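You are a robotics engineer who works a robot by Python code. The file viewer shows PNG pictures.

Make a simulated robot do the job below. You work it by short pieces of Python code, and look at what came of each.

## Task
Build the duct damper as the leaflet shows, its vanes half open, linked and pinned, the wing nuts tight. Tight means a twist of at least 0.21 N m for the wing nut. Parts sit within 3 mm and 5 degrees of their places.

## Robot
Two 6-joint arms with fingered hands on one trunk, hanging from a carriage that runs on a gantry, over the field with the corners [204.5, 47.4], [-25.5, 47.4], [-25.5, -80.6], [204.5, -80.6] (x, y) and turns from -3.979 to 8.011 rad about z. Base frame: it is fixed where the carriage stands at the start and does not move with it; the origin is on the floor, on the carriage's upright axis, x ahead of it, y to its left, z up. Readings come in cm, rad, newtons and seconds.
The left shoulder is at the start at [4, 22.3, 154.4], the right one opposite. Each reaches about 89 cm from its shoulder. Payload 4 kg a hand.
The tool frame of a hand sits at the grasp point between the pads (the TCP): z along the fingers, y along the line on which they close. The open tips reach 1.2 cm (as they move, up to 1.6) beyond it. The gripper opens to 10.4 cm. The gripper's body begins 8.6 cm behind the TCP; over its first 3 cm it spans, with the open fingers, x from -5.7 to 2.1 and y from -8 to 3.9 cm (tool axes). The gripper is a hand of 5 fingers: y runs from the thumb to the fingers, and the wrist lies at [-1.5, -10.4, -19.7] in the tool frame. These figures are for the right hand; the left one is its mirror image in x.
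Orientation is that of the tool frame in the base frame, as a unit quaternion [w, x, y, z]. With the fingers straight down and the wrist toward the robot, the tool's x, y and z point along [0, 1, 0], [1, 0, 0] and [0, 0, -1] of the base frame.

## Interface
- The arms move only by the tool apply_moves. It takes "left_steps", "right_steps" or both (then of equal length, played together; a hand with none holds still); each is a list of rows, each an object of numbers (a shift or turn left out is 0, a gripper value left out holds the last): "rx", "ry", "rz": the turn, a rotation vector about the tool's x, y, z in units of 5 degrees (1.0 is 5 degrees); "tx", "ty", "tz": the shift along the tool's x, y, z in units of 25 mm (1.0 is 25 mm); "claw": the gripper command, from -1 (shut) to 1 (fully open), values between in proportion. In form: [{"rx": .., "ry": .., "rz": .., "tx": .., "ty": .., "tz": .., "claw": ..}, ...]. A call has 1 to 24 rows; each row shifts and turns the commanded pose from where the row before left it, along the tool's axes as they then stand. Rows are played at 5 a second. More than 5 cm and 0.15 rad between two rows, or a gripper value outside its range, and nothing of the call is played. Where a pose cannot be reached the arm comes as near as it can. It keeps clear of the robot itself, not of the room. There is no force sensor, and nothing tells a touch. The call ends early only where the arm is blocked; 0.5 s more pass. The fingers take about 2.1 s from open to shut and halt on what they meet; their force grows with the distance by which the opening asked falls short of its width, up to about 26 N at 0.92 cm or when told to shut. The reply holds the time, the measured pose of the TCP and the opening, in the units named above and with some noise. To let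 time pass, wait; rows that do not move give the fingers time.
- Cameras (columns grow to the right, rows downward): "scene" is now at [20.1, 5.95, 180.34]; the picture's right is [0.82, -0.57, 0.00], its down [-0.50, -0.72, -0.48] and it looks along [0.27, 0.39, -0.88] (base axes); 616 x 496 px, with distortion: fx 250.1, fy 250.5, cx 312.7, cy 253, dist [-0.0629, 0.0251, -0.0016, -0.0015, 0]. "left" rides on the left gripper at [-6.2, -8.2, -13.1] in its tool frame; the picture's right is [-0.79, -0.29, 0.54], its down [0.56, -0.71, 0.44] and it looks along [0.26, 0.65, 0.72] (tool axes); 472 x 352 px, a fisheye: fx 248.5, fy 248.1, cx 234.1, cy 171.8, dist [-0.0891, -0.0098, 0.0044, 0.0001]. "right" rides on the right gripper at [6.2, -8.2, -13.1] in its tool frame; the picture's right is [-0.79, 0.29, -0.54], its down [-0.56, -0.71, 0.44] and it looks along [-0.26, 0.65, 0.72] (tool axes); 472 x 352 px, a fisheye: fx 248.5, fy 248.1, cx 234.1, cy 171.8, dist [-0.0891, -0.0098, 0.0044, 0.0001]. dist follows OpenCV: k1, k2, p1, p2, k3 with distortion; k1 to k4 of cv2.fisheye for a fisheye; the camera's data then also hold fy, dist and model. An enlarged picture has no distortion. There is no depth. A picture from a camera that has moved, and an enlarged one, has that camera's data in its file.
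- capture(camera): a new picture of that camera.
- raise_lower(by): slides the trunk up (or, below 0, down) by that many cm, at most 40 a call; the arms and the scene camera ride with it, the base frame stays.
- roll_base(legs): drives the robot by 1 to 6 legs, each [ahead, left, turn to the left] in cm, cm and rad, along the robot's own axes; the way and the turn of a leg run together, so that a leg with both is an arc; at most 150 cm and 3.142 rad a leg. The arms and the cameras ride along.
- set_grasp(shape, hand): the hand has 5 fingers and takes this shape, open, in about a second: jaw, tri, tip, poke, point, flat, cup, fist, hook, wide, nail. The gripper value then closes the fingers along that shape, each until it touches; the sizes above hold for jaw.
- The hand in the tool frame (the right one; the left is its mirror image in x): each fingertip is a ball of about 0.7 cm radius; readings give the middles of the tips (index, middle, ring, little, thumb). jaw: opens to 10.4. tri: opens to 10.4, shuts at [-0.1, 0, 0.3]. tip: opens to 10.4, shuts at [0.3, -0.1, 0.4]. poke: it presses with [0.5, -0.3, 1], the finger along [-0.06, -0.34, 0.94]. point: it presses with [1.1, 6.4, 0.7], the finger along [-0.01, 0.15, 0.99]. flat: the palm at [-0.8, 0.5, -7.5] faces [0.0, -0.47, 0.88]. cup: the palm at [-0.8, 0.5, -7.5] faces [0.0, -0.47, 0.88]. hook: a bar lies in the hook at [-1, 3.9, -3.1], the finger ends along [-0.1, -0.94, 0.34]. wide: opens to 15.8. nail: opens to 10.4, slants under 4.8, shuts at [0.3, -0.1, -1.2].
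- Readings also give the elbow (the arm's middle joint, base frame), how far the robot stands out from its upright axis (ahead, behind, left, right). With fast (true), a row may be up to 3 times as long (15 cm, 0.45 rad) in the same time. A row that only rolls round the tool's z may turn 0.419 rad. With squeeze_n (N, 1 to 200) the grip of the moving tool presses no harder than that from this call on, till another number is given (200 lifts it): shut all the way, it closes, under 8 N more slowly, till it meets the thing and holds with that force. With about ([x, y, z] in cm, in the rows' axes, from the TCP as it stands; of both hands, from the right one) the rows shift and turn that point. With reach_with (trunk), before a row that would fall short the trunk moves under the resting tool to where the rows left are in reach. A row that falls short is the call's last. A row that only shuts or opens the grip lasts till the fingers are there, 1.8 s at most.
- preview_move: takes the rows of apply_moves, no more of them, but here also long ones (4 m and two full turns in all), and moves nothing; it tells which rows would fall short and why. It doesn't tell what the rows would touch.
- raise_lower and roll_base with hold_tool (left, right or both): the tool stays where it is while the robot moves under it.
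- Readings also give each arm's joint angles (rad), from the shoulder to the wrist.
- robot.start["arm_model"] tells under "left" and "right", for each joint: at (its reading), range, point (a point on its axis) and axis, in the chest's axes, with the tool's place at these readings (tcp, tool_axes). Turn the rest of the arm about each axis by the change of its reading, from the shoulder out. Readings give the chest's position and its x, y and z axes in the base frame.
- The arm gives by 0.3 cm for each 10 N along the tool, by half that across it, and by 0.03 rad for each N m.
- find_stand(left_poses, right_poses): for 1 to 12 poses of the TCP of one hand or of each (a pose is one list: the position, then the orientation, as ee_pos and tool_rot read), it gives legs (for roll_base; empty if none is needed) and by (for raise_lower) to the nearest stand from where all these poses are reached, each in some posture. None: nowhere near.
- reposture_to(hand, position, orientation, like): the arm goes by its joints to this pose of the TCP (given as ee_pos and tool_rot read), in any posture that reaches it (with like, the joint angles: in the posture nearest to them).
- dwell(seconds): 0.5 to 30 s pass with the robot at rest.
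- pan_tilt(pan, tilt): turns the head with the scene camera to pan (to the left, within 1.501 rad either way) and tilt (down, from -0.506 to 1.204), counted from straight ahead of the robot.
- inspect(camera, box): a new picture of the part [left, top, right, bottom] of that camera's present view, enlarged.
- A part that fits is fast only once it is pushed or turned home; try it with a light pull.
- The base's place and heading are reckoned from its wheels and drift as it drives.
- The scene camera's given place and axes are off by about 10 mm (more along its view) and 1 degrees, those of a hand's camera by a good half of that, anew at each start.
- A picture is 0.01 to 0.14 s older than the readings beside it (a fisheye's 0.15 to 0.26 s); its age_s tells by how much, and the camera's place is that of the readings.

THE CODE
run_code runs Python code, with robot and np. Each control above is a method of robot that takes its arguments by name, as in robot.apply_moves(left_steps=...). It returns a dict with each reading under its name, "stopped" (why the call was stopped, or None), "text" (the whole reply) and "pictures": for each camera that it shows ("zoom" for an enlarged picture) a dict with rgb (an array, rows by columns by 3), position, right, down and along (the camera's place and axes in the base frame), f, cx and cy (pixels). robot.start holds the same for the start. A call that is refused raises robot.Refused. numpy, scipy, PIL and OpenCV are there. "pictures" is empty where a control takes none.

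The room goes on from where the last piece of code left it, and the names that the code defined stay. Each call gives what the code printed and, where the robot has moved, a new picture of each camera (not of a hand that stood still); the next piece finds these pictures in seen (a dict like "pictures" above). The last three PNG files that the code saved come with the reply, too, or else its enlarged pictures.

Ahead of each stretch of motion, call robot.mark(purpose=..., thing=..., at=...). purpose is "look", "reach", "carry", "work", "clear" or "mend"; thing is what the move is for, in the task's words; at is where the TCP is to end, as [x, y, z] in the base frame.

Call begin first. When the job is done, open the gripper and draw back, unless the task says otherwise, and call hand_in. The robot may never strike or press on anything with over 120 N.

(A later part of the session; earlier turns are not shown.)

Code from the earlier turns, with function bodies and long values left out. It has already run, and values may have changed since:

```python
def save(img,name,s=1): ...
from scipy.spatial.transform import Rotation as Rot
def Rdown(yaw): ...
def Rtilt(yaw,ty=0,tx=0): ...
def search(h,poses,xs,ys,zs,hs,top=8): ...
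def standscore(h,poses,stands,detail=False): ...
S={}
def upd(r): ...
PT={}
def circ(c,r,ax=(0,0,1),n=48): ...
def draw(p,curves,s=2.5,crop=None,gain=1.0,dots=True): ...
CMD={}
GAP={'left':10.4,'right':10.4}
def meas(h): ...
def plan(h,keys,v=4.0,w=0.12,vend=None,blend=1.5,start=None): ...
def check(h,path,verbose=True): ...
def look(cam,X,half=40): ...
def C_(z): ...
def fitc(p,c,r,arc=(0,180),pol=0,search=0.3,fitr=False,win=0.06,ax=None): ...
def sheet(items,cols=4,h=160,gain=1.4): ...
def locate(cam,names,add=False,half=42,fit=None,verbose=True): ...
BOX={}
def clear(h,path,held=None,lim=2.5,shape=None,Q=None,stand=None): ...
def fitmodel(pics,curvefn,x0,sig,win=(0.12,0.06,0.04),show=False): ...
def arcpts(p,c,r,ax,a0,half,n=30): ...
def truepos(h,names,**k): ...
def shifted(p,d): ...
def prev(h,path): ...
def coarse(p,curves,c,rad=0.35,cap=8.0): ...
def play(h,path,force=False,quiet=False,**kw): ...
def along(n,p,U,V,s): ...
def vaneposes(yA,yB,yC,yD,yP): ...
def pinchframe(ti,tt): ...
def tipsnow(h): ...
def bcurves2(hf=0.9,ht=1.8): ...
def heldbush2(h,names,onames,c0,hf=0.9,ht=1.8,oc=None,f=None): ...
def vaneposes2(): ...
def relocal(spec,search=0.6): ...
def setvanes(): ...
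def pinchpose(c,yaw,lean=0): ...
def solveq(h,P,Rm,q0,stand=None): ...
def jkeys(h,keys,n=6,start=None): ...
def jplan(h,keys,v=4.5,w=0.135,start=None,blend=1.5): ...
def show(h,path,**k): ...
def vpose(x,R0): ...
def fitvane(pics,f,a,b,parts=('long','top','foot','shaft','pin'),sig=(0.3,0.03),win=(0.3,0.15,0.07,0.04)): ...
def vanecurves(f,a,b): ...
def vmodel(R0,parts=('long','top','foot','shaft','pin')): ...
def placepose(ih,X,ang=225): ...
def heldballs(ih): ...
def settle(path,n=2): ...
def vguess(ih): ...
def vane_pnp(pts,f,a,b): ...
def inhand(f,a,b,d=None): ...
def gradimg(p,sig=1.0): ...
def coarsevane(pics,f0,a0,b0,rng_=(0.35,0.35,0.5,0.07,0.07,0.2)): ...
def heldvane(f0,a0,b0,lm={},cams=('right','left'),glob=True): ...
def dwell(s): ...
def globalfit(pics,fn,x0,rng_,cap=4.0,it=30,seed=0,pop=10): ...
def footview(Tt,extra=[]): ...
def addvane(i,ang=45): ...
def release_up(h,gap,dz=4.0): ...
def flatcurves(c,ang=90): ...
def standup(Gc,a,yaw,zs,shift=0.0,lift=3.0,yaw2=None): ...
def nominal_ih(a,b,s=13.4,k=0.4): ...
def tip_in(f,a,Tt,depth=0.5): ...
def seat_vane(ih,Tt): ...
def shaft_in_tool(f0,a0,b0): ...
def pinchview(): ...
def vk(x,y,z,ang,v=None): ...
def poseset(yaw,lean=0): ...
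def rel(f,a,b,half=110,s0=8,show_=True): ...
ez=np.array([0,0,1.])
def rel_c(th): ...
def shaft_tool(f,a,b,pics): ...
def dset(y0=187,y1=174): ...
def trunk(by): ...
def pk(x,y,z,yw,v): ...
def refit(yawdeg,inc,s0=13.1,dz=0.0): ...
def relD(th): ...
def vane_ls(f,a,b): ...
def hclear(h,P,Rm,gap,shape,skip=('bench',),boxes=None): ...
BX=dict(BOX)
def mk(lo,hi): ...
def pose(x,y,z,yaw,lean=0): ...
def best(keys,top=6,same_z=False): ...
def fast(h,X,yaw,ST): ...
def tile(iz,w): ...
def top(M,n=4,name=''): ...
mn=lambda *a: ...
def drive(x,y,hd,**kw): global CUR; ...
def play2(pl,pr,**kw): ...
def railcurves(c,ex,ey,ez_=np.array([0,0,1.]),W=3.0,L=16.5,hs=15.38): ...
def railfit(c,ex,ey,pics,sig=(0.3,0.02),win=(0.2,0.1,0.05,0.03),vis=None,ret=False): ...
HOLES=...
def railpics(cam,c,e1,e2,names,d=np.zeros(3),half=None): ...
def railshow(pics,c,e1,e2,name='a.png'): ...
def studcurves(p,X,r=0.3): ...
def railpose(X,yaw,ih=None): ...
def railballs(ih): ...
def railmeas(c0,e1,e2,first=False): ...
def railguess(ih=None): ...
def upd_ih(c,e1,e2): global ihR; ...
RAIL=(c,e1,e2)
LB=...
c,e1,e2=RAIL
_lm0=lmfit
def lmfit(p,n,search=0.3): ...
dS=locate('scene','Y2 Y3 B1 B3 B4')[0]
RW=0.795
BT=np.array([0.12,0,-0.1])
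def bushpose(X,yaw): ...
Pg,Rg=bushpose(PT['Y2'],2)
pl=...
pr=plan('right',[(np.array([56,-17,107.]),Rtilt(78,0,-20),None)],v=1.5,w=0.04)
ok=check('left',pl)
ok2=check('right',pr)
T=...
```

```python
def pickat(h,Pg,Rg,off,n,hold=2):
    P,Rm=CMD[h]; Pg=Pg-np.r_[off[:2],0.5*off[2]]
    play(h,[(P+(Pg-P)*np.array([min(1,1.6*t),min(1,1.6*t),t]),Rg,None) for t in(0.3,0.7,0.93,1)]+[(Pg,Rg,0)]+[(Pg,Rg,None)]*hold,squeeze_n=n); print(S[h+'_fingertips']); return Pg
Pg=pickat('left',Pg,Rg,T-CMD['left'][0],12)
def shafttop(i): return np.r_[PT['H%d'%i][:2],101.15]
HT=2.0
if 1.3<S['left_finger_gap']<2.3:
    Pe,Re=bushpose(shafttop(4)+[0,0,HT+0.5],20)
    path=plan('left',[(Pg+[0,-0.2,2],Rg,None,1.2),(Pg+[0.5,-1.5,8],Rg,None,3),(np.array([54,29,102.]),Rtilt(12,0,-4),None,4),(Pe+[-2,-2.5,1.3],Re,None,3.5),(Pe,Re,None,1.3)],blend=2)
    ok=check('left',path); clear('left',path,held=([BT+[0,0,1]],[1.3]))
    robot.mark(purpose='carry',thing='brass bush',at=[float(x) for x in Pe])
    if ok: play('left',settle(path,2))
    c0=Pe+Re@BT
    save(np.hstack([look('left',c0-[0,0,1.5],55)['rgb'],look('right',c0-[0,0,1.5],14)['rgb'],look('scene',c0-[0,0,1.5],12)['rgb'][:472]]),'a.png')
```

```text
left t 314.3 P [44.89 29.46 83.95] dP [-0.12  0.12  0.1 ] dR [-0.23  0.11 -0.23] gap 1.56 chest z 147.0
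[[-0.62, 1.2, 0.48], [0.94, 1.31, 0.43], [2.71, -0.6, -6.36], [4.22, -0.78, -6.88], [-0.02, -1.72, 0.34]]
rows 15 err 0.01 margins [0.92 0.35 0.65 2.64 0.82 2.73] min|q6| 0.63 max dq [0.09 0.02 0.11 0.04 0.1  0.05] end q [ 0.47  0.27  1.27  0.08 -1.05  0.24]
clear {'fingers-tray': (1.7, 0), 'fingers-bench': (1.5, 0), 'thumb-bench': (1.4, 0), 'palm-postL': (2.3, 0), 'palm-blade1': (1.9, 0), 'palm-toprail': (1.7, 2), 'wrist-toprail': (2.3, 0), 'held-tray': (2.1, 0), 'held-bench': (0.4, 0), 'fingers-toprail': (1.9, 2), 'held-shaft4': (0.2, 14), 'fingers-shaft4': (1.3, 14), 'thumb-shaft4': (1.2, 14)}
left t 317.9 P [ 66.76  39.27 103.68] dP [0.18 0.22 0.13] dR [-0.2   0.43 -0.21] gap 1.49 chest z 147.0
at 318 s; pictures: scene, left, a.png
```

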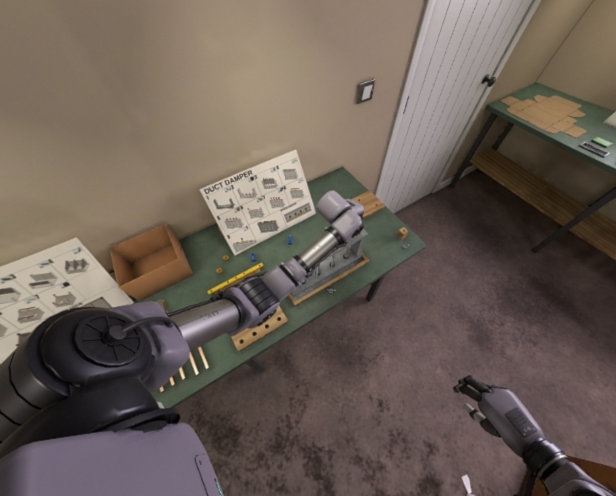

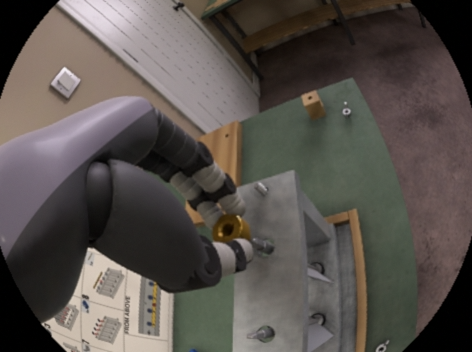

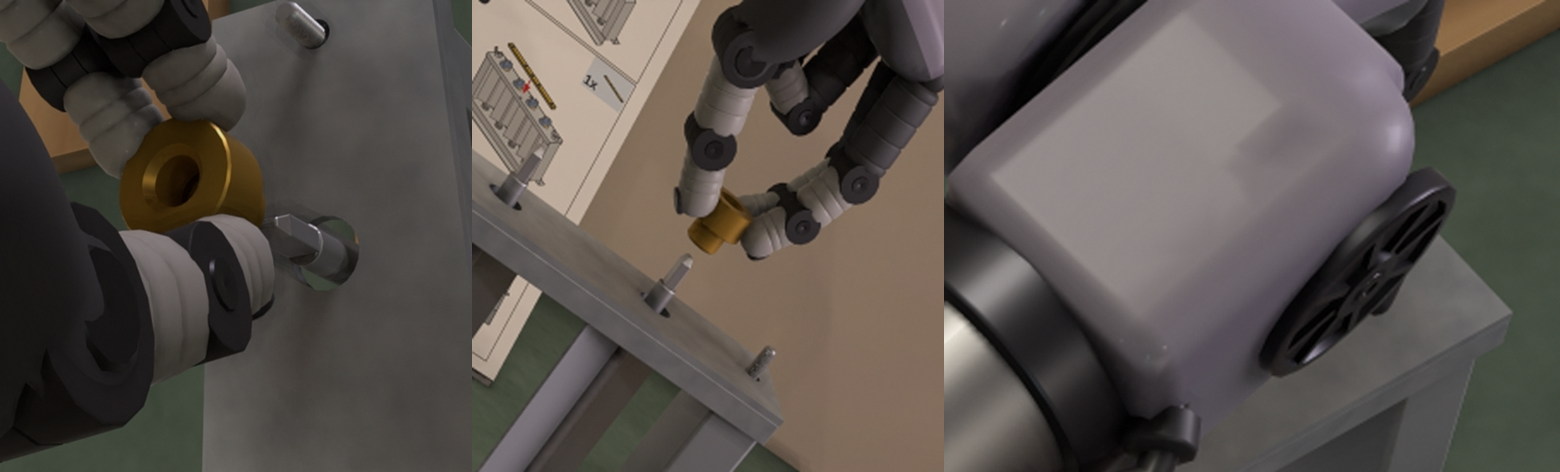

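```python
def silh(p,A,B,r,n=10):
    A=np.array(A,float); B=np.array(B,float); nn=np.cross(B-A,(A+B)/2-p['position']); nn/=np.linalg.norm(nn); return [(np.linspace(A+s*r*nn,B+s*r*nn,n),0) for s in(1,-1)]
def railpt(u,v,w=0): c,e1,e2=RAIL; return c+u*e1+v*e2+w*ez
def moved(p,x):
    q=dict(p); Rv=Rot.from_rotvec(x[3:6]).as_matrix() if len(x)>3 else np.eye(3)
    q.update(position=p['position']+x[:3],right=Rv@p['right'],down=Rv@p['down'],along=Rv@p['along']); return q
def statics(p,u,skip=()):
    "edges of the rail, shafts and studs near u along the rail, for a side view"
    out=[(np.linspace(railpt(max(u-4.5,-16.3),-2.82),railpt(min(u+4.5,16.3),-2.82),20),0)]
    for i,ui in enumerate((-10.5,-3.5,3.5,10.5)):
        if abs(ui-u)<5 and i+1 not in skip: X=PT['H%d'%(i+1)]; out+=silh(p,[X[0],X[1],99.1],[X[0],X[1],99.65],0.4,6)+[(arcpts(p,PT['U%d'%(i+1)],0.703,ez,0,100,20),0)]
    for n,ui in(('SL',-15.4),('SR',15.4)):
        if abs(ui-u)<5.5 and n not in skip: out+=silh(p,PT[n]-0.25*ez,PT[n]-1.1*ez,0.285,8)+[(arcpts(p,PT[n],0.2,ez,180,60,8),0)]
    if abs(u)>11: s=np.sign(u); out+=[(np.linspace(railpt(16.5*s,-2.6),railpt(16.5*s,2.6),12),0)]
    return out
def camfit(pics,curves,sig=(0.15,0.0),win=(0.2,0.1,0.05)):
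    "shift of the camera (true = corrected + d) from fixed edges"
    x,s_,e=fitmodel(pics,lambda x,p:[(X-x,pol) for X,pol in curves(p)],np.zeros(3),[sig[0]]*3,win=win); return x,s_,e
pics=[]
for u in(-13,-4,4,13):
    p=C_(look('right',railpt(u,0,0.6),22)); p['u']=u; pics.append(p)
dRt,s_,e=camfit(pics,lambda p:statics(p,p['u'])); print(dRt,s_,e)
pics=[shifted(p,dRt) for p in pics]; RCAM={k:pics[0][k] for k in('position','right','down','along')}
save(np.hstack([draw(p,[X for X,_ in statics(p,p['u'])],0.8) for p in pics]),'a.png')
def rlook(X,half):
    p=C_(look('right',X,half)); p.update(RCAM); return p
T,d=truepos('left','U3 U4 UMF')
c0=T+meas('left')[1]@BT
pl_=shifted(C_(look('left',c0-d-[0,0,1],48)),d); pr_=rlook(c0-[0,0,1.5],14)
def bcv(x,p,hf=None,ht=None):
    hf=hf or HF; ht=ht or HT; c=x[:3]; ax=np.array([x[3],x[4],1.]); ax/=np.linalg.norm(ax)
    if p['cam']=='left': return [(arcpts(p,c,1.03,ax,0,60,20),0),(arcpts(p,c-0.06*ax,1.1,ax,180,40,16),0),(arcpts(p,c,0.575,ax,0,180,30),0),(arcpts(p,c-(hf-0.05)*ax,1.1,ax,15,40,16),0)]
    return [(arcpts(p,c-(hf-0.03)*ax,1.1,ax,0,70,16),0),(arcpts(p,c-(ht-0.05)*ax,0.65,ax,0,70,16),0)]+silh(p,c-(hf+0.3)*ax,c-(ht-0.12)*ax,0.675,6)+silh(p,c-0.7*ax,c-(hf-0.1)*ax,1.1,5)
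HF=1.15
x=np.r_[c0,0,0]; x[:3]+=coarse(pl_,bcv(x,pl_),c0)
x7,s_,e=fitmodel([pl_,pr_],lambda x,p:bcv(x,p,x[5],x[6]),np.r_[x,HF,HT],[.2,.2,.2,.06,.06,.1,.1],win=(0.2,0.1,0.05,0.03)); print(x7,s_,e)
save(sheet([(q,[c for c,_ in bcv(x7,q,x7[5],x7[6])]+[shafttop(4)[None]],x7[:3]-[0,0,1.4],2.6) for q in(pl_,pr_)],2,340,1.7),'b.png')
```

```text
[ 0.18 -0.05  0.12] [0.01 0.02 0.01] 0.4485616301714088
poor UMF 0.038 0.6
locate left [-0.07  0.    0.04] sd [0.02 0.03 0.05] res {'U3': 0.006, 'U4': 0.003}
true [ 66.69  39.27 103.72] true-cmd [0.11 0.22 0.17]
[ 66.54  39.29 103.79  -0.    -0.03   1.05   1.85] [0.01 0.01 0.01 0.   0.   0.01 0.01] 0.41247832725520955
at 318 s; pictures: a.png, b.png
```

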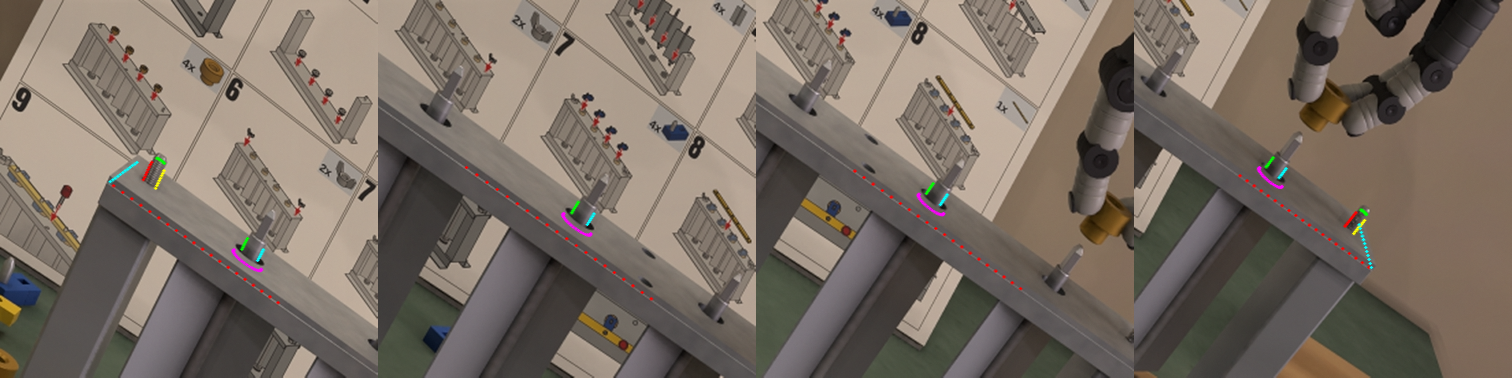

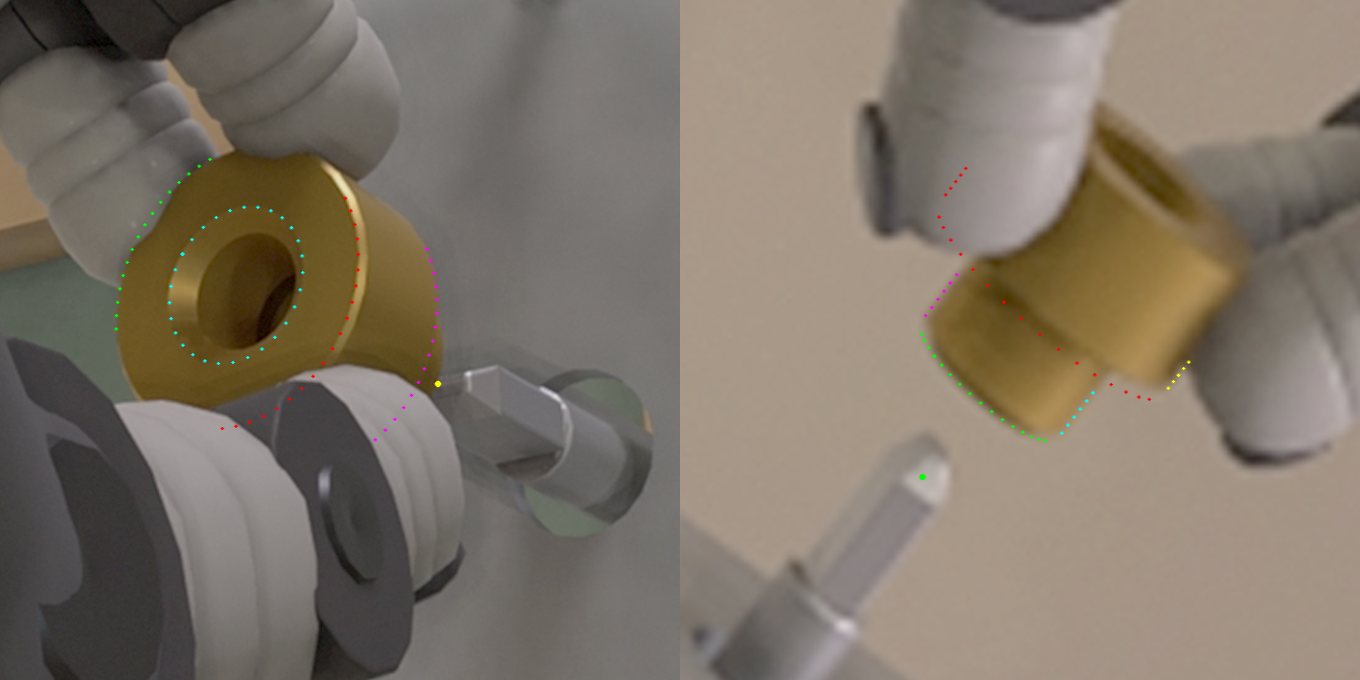

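```python
def statics(p,u,skip=()):
    out=[(np.linspace(railpt(max(u-4.5,-16.3),-2.82,w),railpt(min(u+4.5,16.3),-2.82,w),14),0) for w in(0,-1.3)]
    for i,ui in enumerate((-10.5,-3.5,3.5,10.5)):
        if abs(ui-u)<5 and i+1 not in skip: X=PT['H%d'%(i+1)]; out+=silh(p,[X[0],X[1],99.1],[X[0],X[1],99.65],0.4,6)+[(arcpts(p,PT['U%d'%(i+1)],0.703,ez,0,100,20),0),(arcpts(p,PT['U%d'%(i+1)],0.703,ez,130,25,6),0),(arcpts(p,PT['U%d'%(i+1)],0.703,ez,-130,25,6),0)]
    for n,ui in(('SL',-15.4),('SR',15.4)):
        if abs(ui-u)<5.5 and n not in skip: out+=silh(p,PT[n]-0.25*ez,PT[n]-1.1*ez,0.285,8)+[(arcpts(p,PT[n],0.2,ez,180,60,8),0)]
    if abs(u)>11: s=np.sign(u); out+=[(np.linspace(railpt(16.5*s,-2.6),railpt(16.5*s,2.6),12),0)]
    return out
pics=[]
for u in(-13,-4,4,13):
    p=shifted(C_(look('right',railpt(u,0,0.6),16)),np.array([0.18,-0.05,-0.16])); p['u']=u; pics.append(p)
dd,s_,e=camfit(pics,lambda p:statics(p,p['u']),win=(0.08,0.05,0.03)); print(dd,s_,e)
pics=[shifted(p,dd) for p in pics]; RCAM={k:pics[0][k] for k in('position','right','down','along')}
save(np.vstack([np.hstack([draw(p,[X for X,_ in statics(p,p['u'])]+[shafttop(i)[None] for i in(1,2,3,4)],1.5,gain=1.2) for p in pp]) for pp in(pics[:2],pics[2:])]),'a.png')
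pr_=rlook(c0-[0,0,1.5],14); x7[2]+=0.0
x7,s_,e=fitmodel([pl_,pr_],lambda x,p:bcv(x,p,x[5],x[6]),np.r_[x7[:5],1.1,1.95]+[0,0,-0.15,0,0,0,0],[.2,.2,.2,.06,.06,.1,.1],win=(0.2,0.1,0.05,0.03)); print(x7,s_,e)
save(sheet([(q,[c for c,_ in bcv(x7,q,x7[5],x7[6])]+[shafttop(4)[None]],x7[:3]-[0,0,1.4],2.6) for q in(pl_,pr_)],2,340,1.7),'b.png')
```

```text
[-0.   -0.09  0.03] [0.   0.02 0.01] 0.6169101829968298
[ 66.61  39.39 103.65   0.01  -0.04   1.09   2.01] [0.01 0.01 0.01 0.   0.   0.01 0.01] 0.4427993335707522
at 318 s; pictures: a.png, b.png
```

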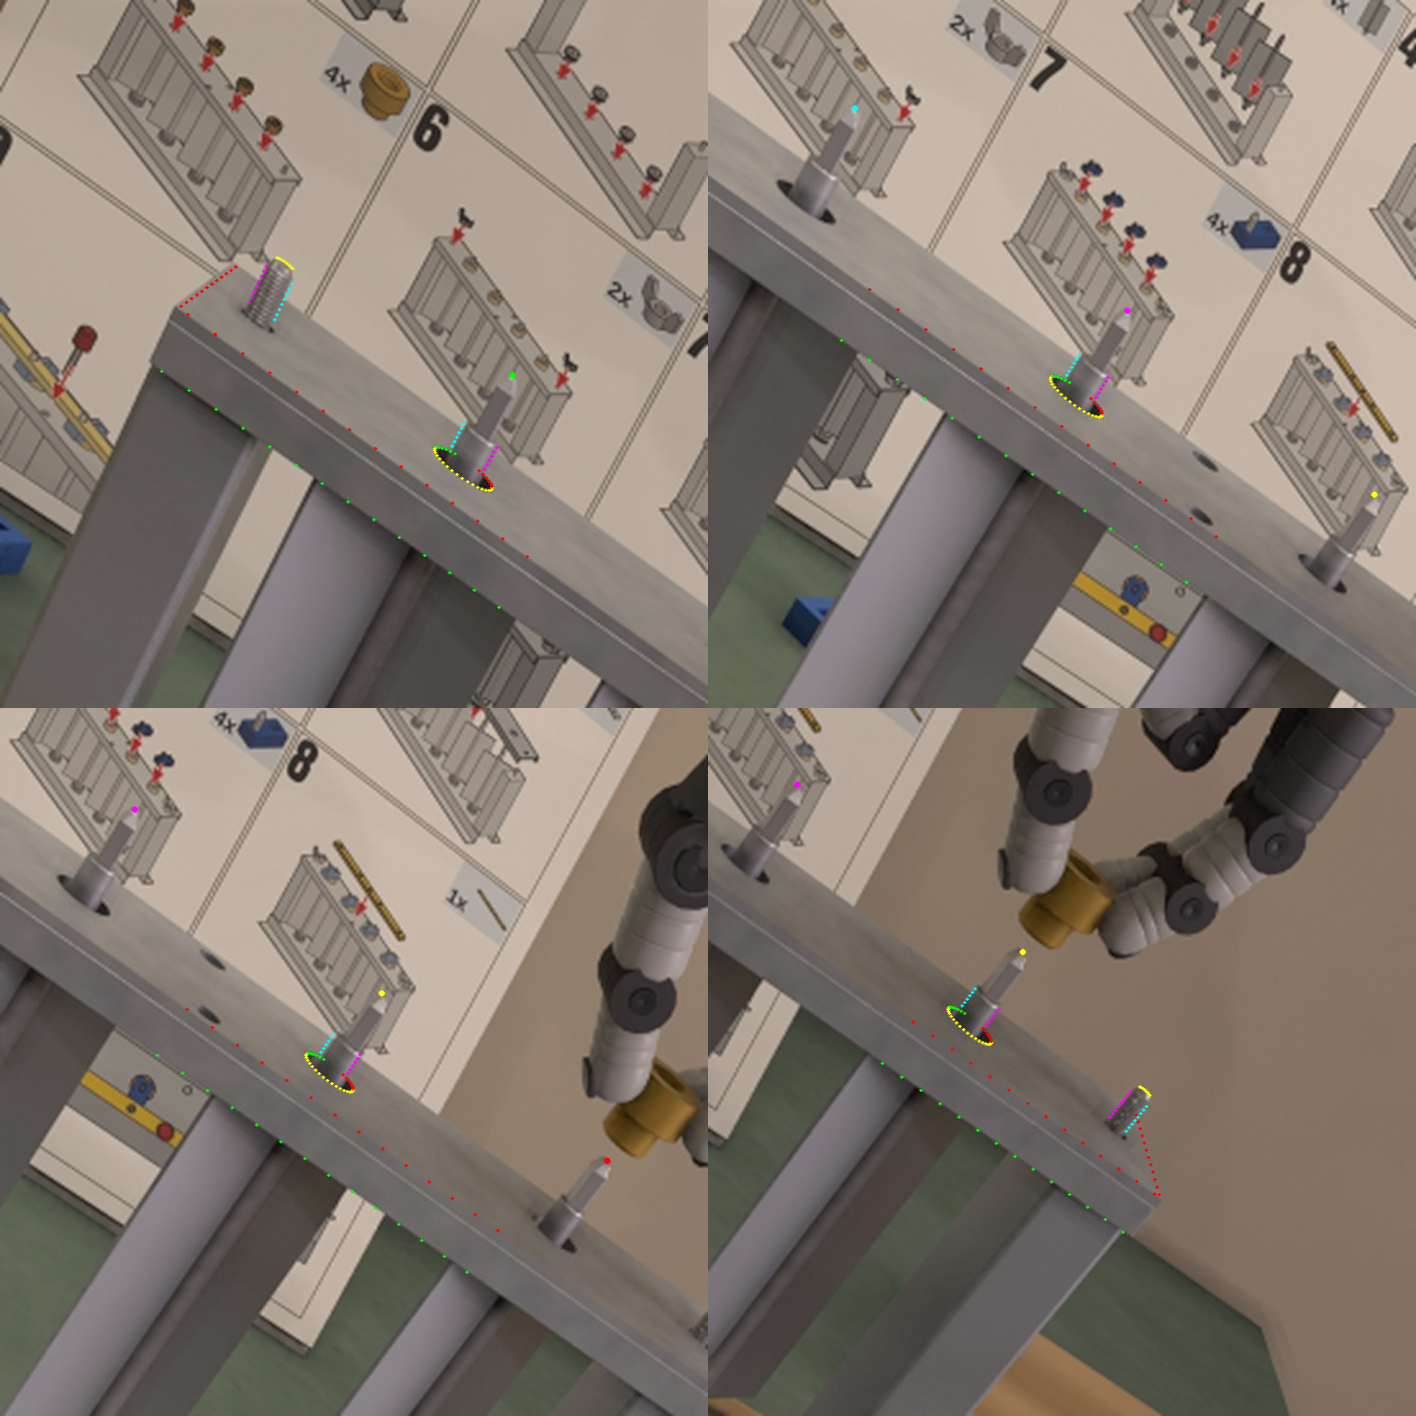

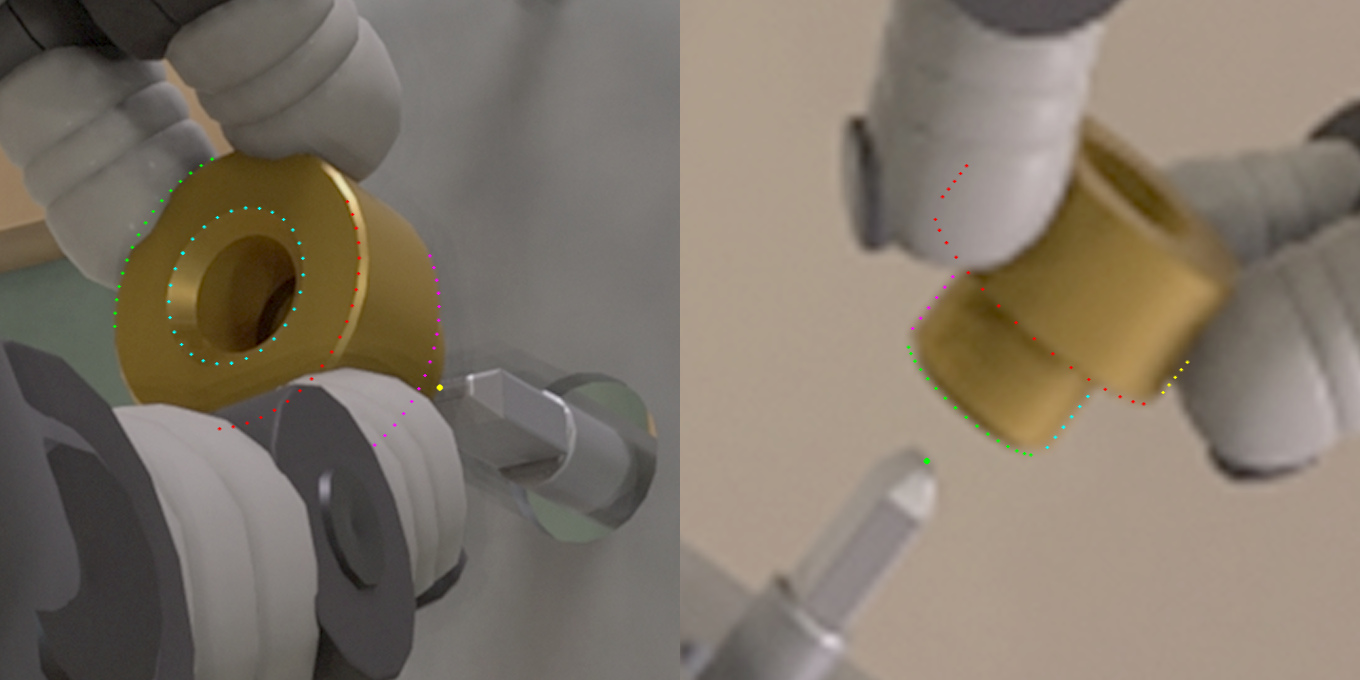

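```python
HF,HT=1.1,2.0; RLOC={}
def rcal(i):
    X=PT['H%d'%i]; p=rlook(np.r_[X[:2],99.6],10)
    def cv(p): return silh(p,[X[0],X[1],99.1],[X[0],X[1],99.65],0.4,8)+[(arcpts(p,PT['U%d'%i],0.703,ez,0,100,24),0)]
    x,s_,e=camfit([p],cv,(0.08,),(0.1,0.05,0.03)); RLOC[i]=x; print('right camera at shaft',i,x,round(e,2))
def bushmeas(i,c0,lms,tilt0=(0,0),name='a.png',d=None):
    d=locate('left',lms)[0] if d is None else d; off=meas('left')[0]+d-CMD['left'][0]
    pl_=shifted(C_(look('left',c0-d-[0,0,1],48)),d); pr_=shifted(rlook(c0-[0,0,1.5],14),RLOC[i])
    x=np.r_[c0,tilt0]; x[:3]+=coarse(pl_,bcv(x,pl_),c0)
    x,s_,e=fitmodel([pl_,pr_],bcv,x,[.2,.2,.2,.03,.03],win=(0.2,0.1,0.05,0.03)); ax=np.r_[x[3:],1]; foot=x[:3]-HT*ax/np.linalg.norm(ax)
    print('top',x[:3],'tilt',np.degrees(x[3:]),'foot-shaft',foot-shafttop(i),'foot-hole',foot-PT['U%d'%i],round(e,2))
    save(sheet([(q,[c for c,_ in bcv(x,q)]+[circ(PT['U%d'%i],0.703,n=24)],x[:3]-[0,0,1.4],2.6) for q in(pl_,pr_)],2,300,1.6),name); return x,foot
for i in(1,2,3,4): rcal(i)
x,foot=bushmeas(4,x7[:3],'U3 U4')
def over_shaft(i,foot,z=99.15):
    P,Rm=CMD['left']; s1=np.r_[(shafttop(i)-foot)[:2],0]; s2=np.r_[(PT['U%d'%i]-foot)[:2],0]; dz=lambda zz:np.array([0,0,zz-foot[2]])
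    pts=[s1*0.6+dz(foot[2]-0.05),s1+dz(101.4),s1+dz(101.0),s1+dz(100.5),(s1+s2)/2+dz(99.95),s2+dz(99.5),s2+dz(z)]
    return [(P+q,Rm,None) for q in pts],pts[-1]
path,sh=over_shaft(4,foot); robot.mark(purpose='carry',thing='brass bush',at=[float(v) for v in path[-1][0]])
play('left',settle(path,2)); print(S['left_fingertips'])
x,foot=bushmeas(4,x[:3]+sh,'U3',x[3:],'b.png')
```

```text
right camera at shaft 1 [-0.03 -0.    0.01] 0.44
right camera at shaft 2 [-0.02 -0.    0.01] 0.53
right camera at shaft 3 [-0.    0.    0.01] 0.39
right camera at shaft 4 [ 0.02 -0.02  0.  ] 0.49
locate left [-0.07  0.    0.04] sd [0.02 0.03 0.05] res {'U3': 0.006, 'U4': 0.003}
top [ 66.63  39.41 103.63] tilt [-0.1  -1.89] foot-shaft [0.1  0.32 0.49] foot-hole [0.06 0.4  2.79] 0.57
left t 319.8 P [ 66.56  38.68 101.1 ] dP [0.05 0.03 0.04] dR [-0.2   0.43 -0.21] gap 1.49 chest z 147.0
[[-0.62, 1.2, 0.48], [1.04, 1.35, 0.35], [2.67, -0.38, -6.45], [4.29, -0.72, -7.08], [-0.02, -1.72, 0.34]]
locate left [-0.04 -0.04 -0.02] sd [0.02 0.06 0.08] res {'U3': 0.002}
top [ 66.39  38.89 101.11] tilt [-0.14 -2.45] foot-shaft [-0.13 -0.19 -2.04] foot-hole [-0.17 -0.1   0.26] 0.57
at 320 s; pictures: scene, left, a.png, b.png
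```

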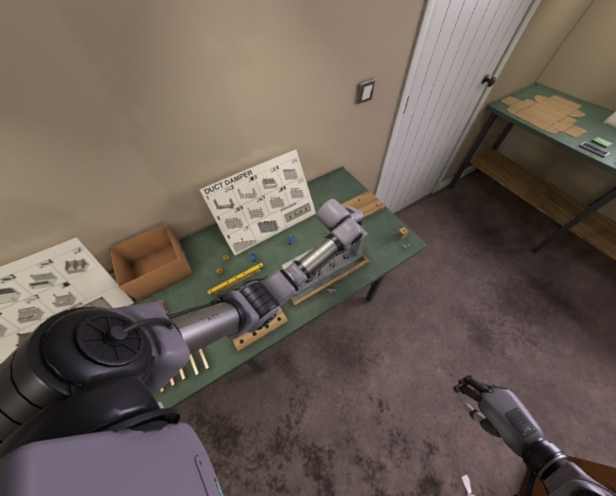

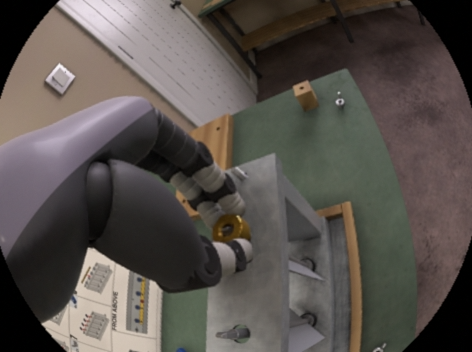

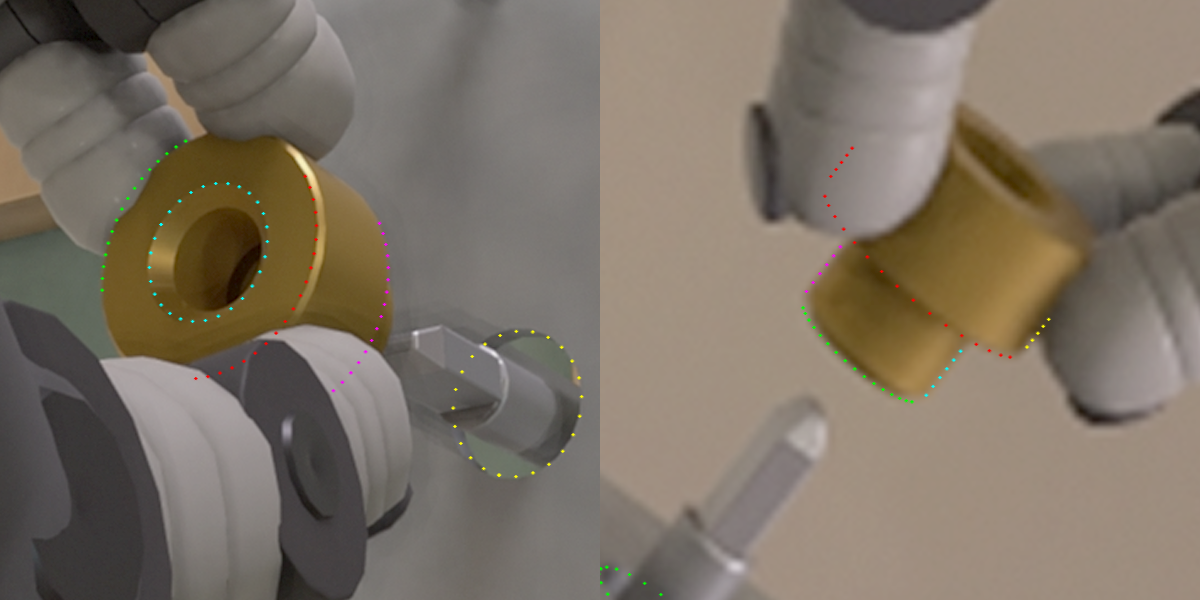

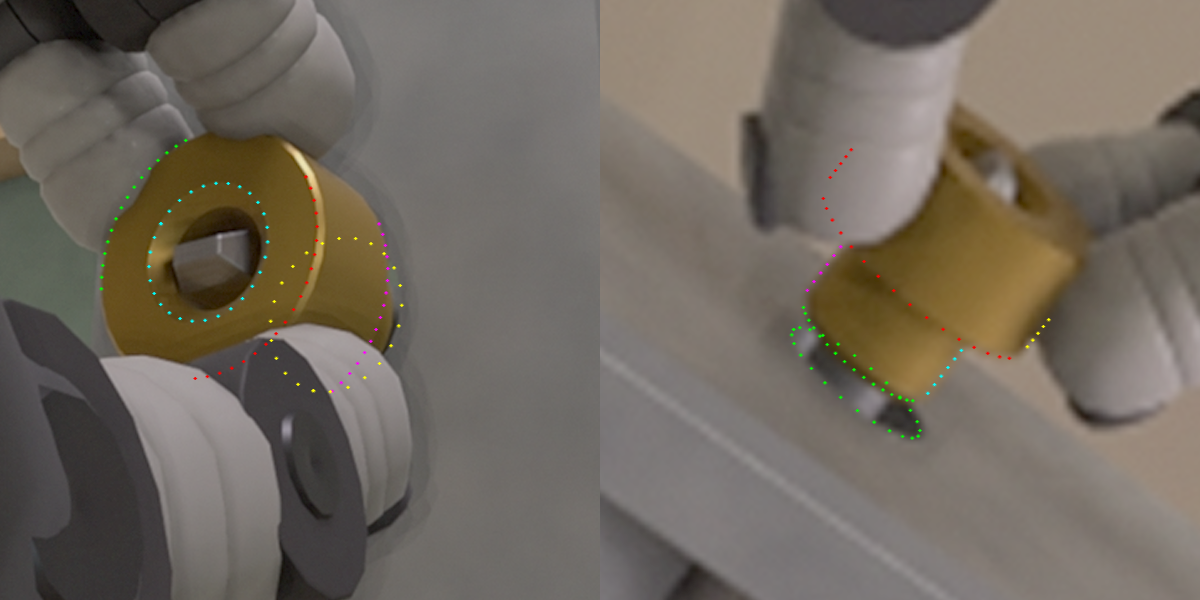

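```python
def into_hole(i,x,foot,depth=0.55):
    P,Rm=CMD['left']; U=PT['U%d'%i]; s=np.r_[(U-(0.7*foot+0.3*x[:3]))[:2],0]; dz=lambda zz:np.array([0,0,zz-foot[2]])
    pts=[s*0.8,s+dz(U[2]+0.12),s+dz(U[2]-0.1),s+dz(U[2]-0.32),s+dz(U[2]-depth)]
    return [(P+q,Rm,None) for q in pts],pts[-1]
path,sh=into_hole(4,x,foot); robot.mark(purpose='carry',thing='brass bush',at=[float(v) for v in path[-1][0]])
play('left',settle(path,1)); print(S['left_fingertips'])
x,foot=bushmeas(4,x[:3]+sh,'U3',x[3:],'b.png')
```

```text
left t 321.5 P [ 66.79  38.76 100.33] dP [ 0.11 -0.02  0.07] dR [-0.2   0.43 -0.21] gap 1.5 chest z 147.0
[[-0.62, 1.2, 0.48], [1.04, 1.35, 0.35], [2.67, -0.38, -6.45], [4.29, -0.72, -7.08], [-0.02, -1.72, 0.34]]
locate left [ 0.04 -0.07 -0.05] sd [0.02 0.06 0.08] res {'U3': 0.003}
top [ 66.63  39.02 100.22] tilt [-0.17 -3.46] foot-shaft [ 0.1  -0.03 -2.93] foot-hole [ 0.07  0.06 -0.62] 0.54
at 322 s; pictures: scene, left, b.png
```

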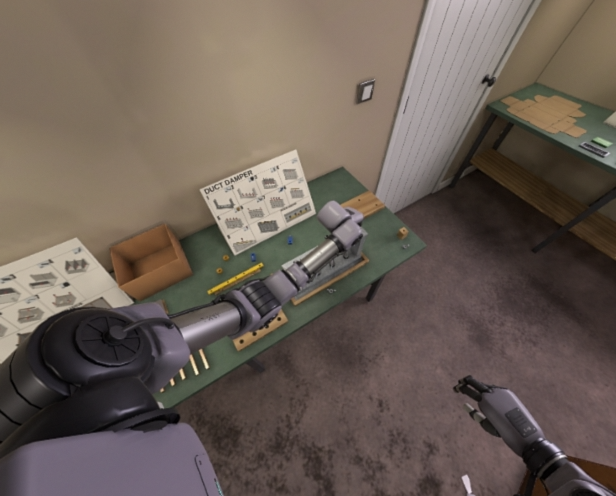

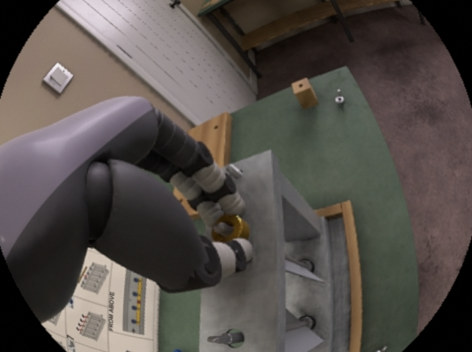

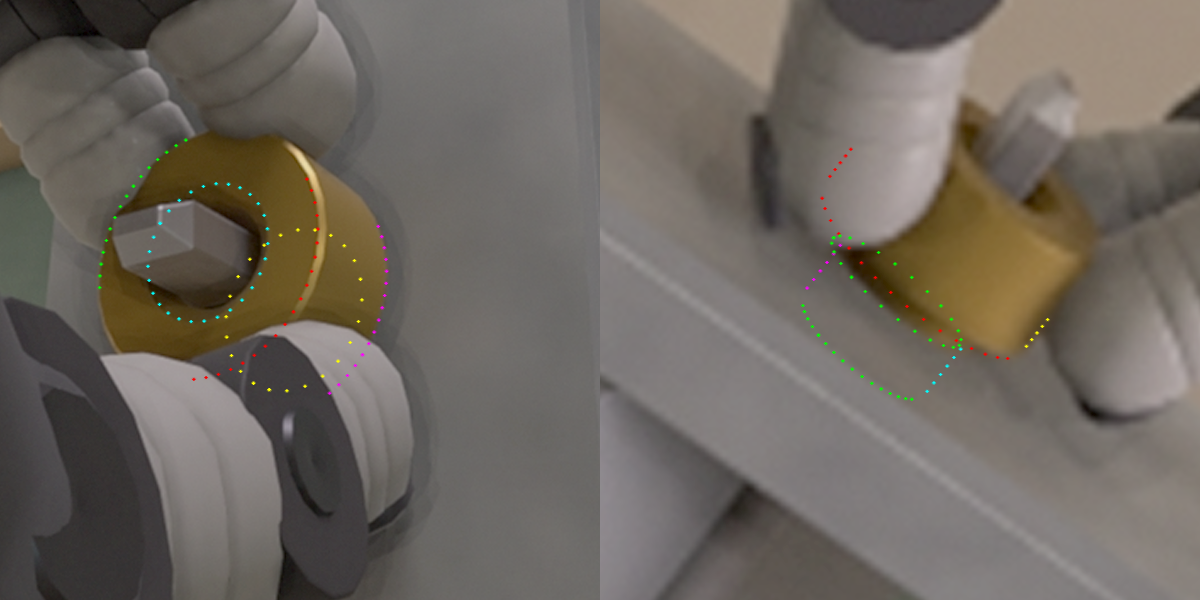

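```python
def leave_and_reach(name,yaw,via,down=0.2):
    P,Rm=CMD['left']; P1=P+[0,0,-down]
    robot.mark(purpose='clear',thing='brass bush',at=[float(P1[0]),float(P1[1]),104.0])
    play('left',[(P1,Rm,None),(P1,Rm,3.3),(P1,Rm,None)],quiet=True)
    Pg,Rg=bushpose(PT[name],yaw)
    path=plan('left',[(P1+[0,0,1.5],Rm,3.4,0.9),(P1+[-0.5,0.5,4.2],Rm,3.5,2)]+[(np.array(v[:3],float),Rtilt(v[3],0,-4),3.5) for v in via]+[(Pg+[0,0,7],Rg,3.5),(Pg+[0,0,2.2],Rg,3.5,2.2)],v=4.2,w=0.14,blend=2)
    ok=check('left',path); clear('left',path[3:]+[(Pg,Rg,3.5)],lim=1.6)
    if not ok: raise RuntimeError
    robot.mark(purpose='reach',thing='brass bush',at=[float(x) for x in Pg])
    play('left',settle(path,1)); T,d=truepos('left',name); return Pg,Rg,T-CMD['left'][0]
def seated(ii):
    its=[]
    for i in ii:
        p=shifted(rlook(PT['U%d'%i]+[0,0,0.8],10),RLOC[i]); its.append((p,[circ(PT['U%d'%i],1.1,n=24),circ(PT['U%d'%i]+[0,0,HF],1.1,n=24)],PT['U%d'%i]+[0,0,0.8],2.2))
    save(sheet(its,4,170,1.4),'a.png')
Pg,Rg,off=leave_and_reach('Y3',35,[(44,46,104.5,30),(35.5,49.5,100,35)])
seated([4])
```

```text
rows 17 err 0.01 margins [0.41 0.42 0.55 2.62 0.86 1.52] min|q6| 0.53 max dq [0.2  0.22 0.14 0.12 0.13 0.27] end q [-0.37  0.53  1.44 -0.09 -0.53  0.96]
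clear {'fingers-bench': (0.9, 14), 'thumb-bench': (0.7, 14)}
left t 327.0 P [36.91 47.98 86.  ] dP [-0.    0.18 -0.02] dR [-0.32  0.34 -0.7 ] gap 3.46 chest z 147.0
locate left [-0.06  0.   -0.01] sd [0.03 0.06 0.08] res {'Y3': 0.002}
true [36.85 47.98 85.99] true-cmd [-0.07  0.18 -0.04]
at 327 s; pictures: scene, left, a.png
```

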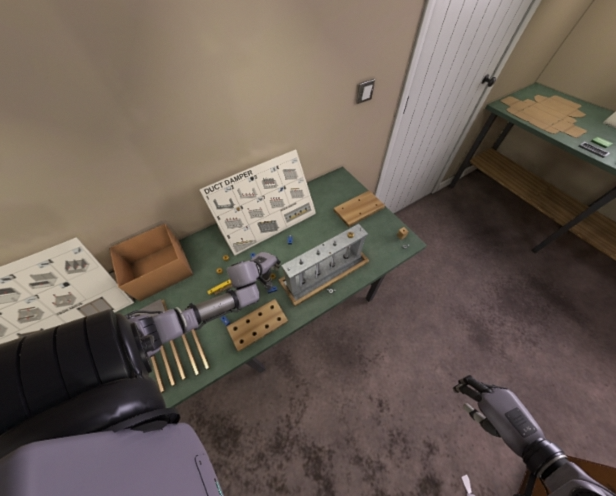

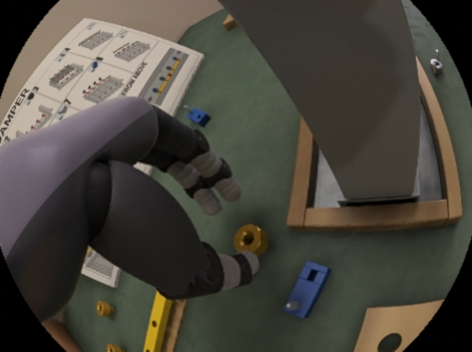

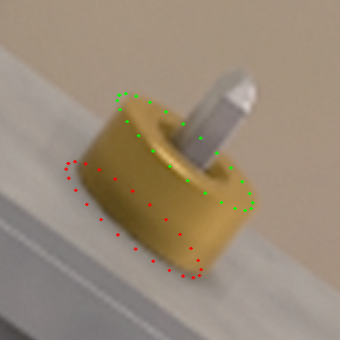

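```python
zC4=shifted(C_(look('left',[34,43.4,83],45)),off+CMD['left'][0]-meas('left')[0])
def bush_to(i,Pg,Rg,off,yaw,via,lms):
    Pg=pickat('left',Pg,Rg,off,12)
    if not 1.2<S['left_finger_gap']<2.3: raise RuntimeError('grip')
    Pe,Re=bushpose(shafttop(i)+[-0.05,-0.25,HT+0.5],yaw)
    path=plan('left',[(Pg+[0,0,2],Rg,None,1.2)]+[(np.array(v[:3],float),Rtilt(v[3],0,-4),None,4) for v in via]+[(Pe+[-1.5,1.5,1.2],Re,None,3.5),(Pe,Re,None,1.1)],blend=2)
    ok=check('left',path); clear('left',path[1:],held=([BT+[0,0,1]],[1.3]),lim=1.6)
    if not ok: raise RuntimeError
    robot.mark(purpose='carry',thing='brass bush',at=[float(x) for x in Pe])
    play('left',settle(path,2))
    x,foot=bushmeas(i,Pe+Re@BT+[0,0.2,0.1],lms)
    if np.linalg.norm((foot-shafttop(i))[:2])>0.6 or np.abs(x[3:]).max()>0.08: raise RuntimeError('look')
    path,sh=over_shaft(i,foot); robot.mark(purpose='carry',thing='brass bush',at=[float(v) for v in path[-1][0]])
    play('left',settle(path,2)); return x,sh
x,sh=bush_to(3,Pg,Rg,off,35,[(35.6,49.5,92,35),(37,49.5,103,35)],'U2 U3 UMF')
x,foot=bushmeas(3,x[:3]+sh,'U2 UMF',x[3:],'b.png')
```

```text
left t 329.7 P [37.   47.73 83.98] dP [0.02 0.12 0.14] dR [-0.32  0.34 -0.7 ] gap 1.54 chest z 147.0
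[[-0.68, 1.17, 0.42], [1.05, 1.5, 0.42], [2.56, -0.7, -5.89], [4.17, -0.91, -6.38], [-0.1, -1.5, 0.28]]
rows 16 err 10.55 margins [0.   0.04 0.59 2.69 1.29 0.13] min|q6| 0.49 max dq [0.21 0.36 0.13 0.1  0.05 0.49] end q [-1.15  2.53  1.64  0.17 -0.57  2.87]
clear {'held-shaft3': (0.2, 14), 'fingers-shaft3': (1.3, 14), 'thumb-shaft3': (1.2, 14)}
Traceback (most recent call last):
  File "code194", line 16, in <module>
    x,sh=bush_to(3,Pg,Rg,off,35,[(35.6,49.5,92,35),(37,49.5,103,35)],'U2 U3 UMF')
         ~~~~~~~^^^^^^^^^^^^^^^^^^^^^^^^^^^^^^^^^^^^^^^^^^^^^^^^^^^^^^^^^^^^^^^^^
  File "code194", line 9, in bush_to
    if not ok: raise RuntimeError
               ^^^^^^^^^^^^^^^^^^
RuntimeError
at 330 s; pictures: scene, left, 1963_zoom.png
```

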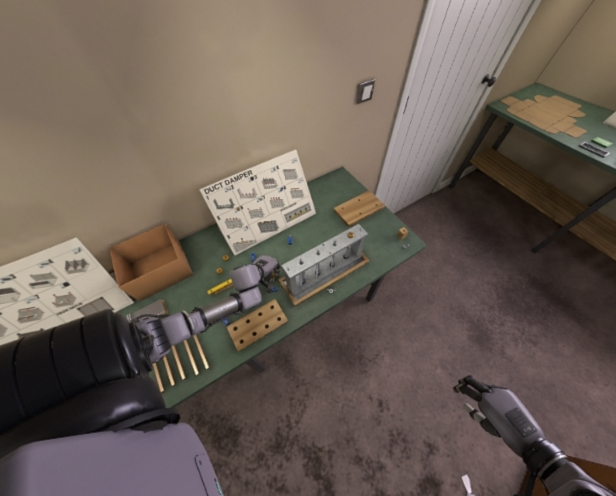

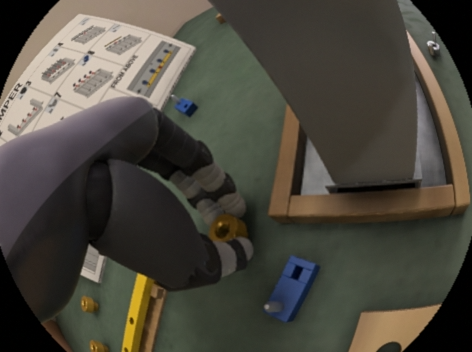

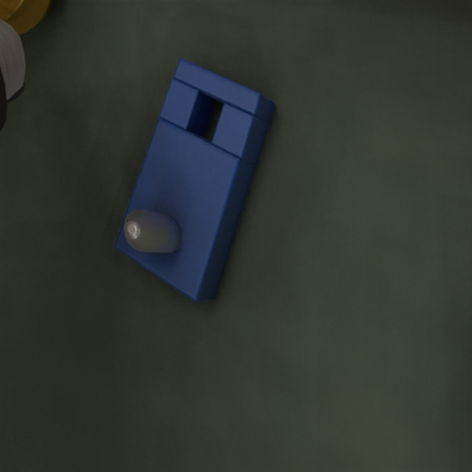

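```python
def bush_carry(i,yaw,via,lms):
    Pg,Rg=CMD['left']
    Pe,Re=bushpose(shafttop(i)+[-0.05,-0.25,HT+0.5],yaw)
    path=plan('left',[(Pg+[0,0,2],Rg,None,1.2)]+[(np.array(v[:3],float),Rtilt(v[3],0,-4),None,4) for v in via]+[(Pe+[-1,1.8,1.2],Re,None,3.5),(Pe,Re,None,1.1)],blend=2)
    ok=check('left',path); clear('left',path[1:],held=([BT+[0,0,1]],[1.3]),lim=1.6)
    if not ok: raise RuntimeError
    robot.mark(purpose='carry',thing='brass bush',at=[float(x) for x in Pe])
    play('left',settle(path,2))
    x,foot=bushmeas(i,Pe+Re@BT+[0,0.2,0.1],lms)
    if np.linalg.norm((foot-shafttop(i))[:2])>0.6 or np.abs(x[3:]).max()>0.08: raise RuntimeError('look')
    path,sh=over_shaft(i,foot); robot.mark(purpose='carry',thing='brass bush',at=[float(v) for v in path[-1][0]])
    play('left',settle(path,2)); return x,sh
x,sh=bush_carry(3,35,[(38,52,90,35),(50,53,99,35),(56,46,104,35)],'U2 U3 UMF')
x,foot=bushmeas(3,x[:3]+sh,'U2 UMF',x[3:],'b.png')
```

```text
rows 15 err 0.01 margins [0.78 0.43 0.92 2.63 0.79 2.05] min|q6| 0.49 max dq [0.1  0.08 0.05 0.09 0.1  0.07] end q [ 0.27  0.26  1.55 -0.12 -1.2   0.58]
clear {'held-shaft3': (0.2, 13), 'fingers-shaft3': (1.3, 13), 'thumb-shaft3': (1.2, 13)}
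left t 333.6 P [ 59.64  38.82 103.6 ] dP [0.08 0.03 0.05] dR [-0.32  0.34 -0.7 ] gap 1.48 chest z 147.0
locate left [ 0.06 -0.13 -0.09] sd [0.01 0.03 0.05] res {'U2': 0.006, 'U3': 0.008, 'UMF': 0.01}
top [ 59.4   39.24 103.67] tilt [-2.04  0.58] foot-shaft [-0.06  0.09  0.52] foot-hole [-0.1   0.13  2.83] 0.38
left t 335.5 P [ 59.86  38.74 101.17] dP [0.21 0.08 0.14] dR [-0.32  0.34 -0.7 ] gap 1.45 chest z 147.0
poor UMF 0.037 0.7666666666666667
locate left [-0.05 -0.05 -0.02] sd [0.03 0.06 0.08] res {'U2': 0.003}
top [ 59.59  39.1  101.25] tilt [ 1.1  -1.41] foot-shaft [ 0.02  0.01 -1.9 ] foot-hole [-0.01  0.06  0.4 ] 0.53
at 336 s; pictures: scene, left, a.png, b.png
```

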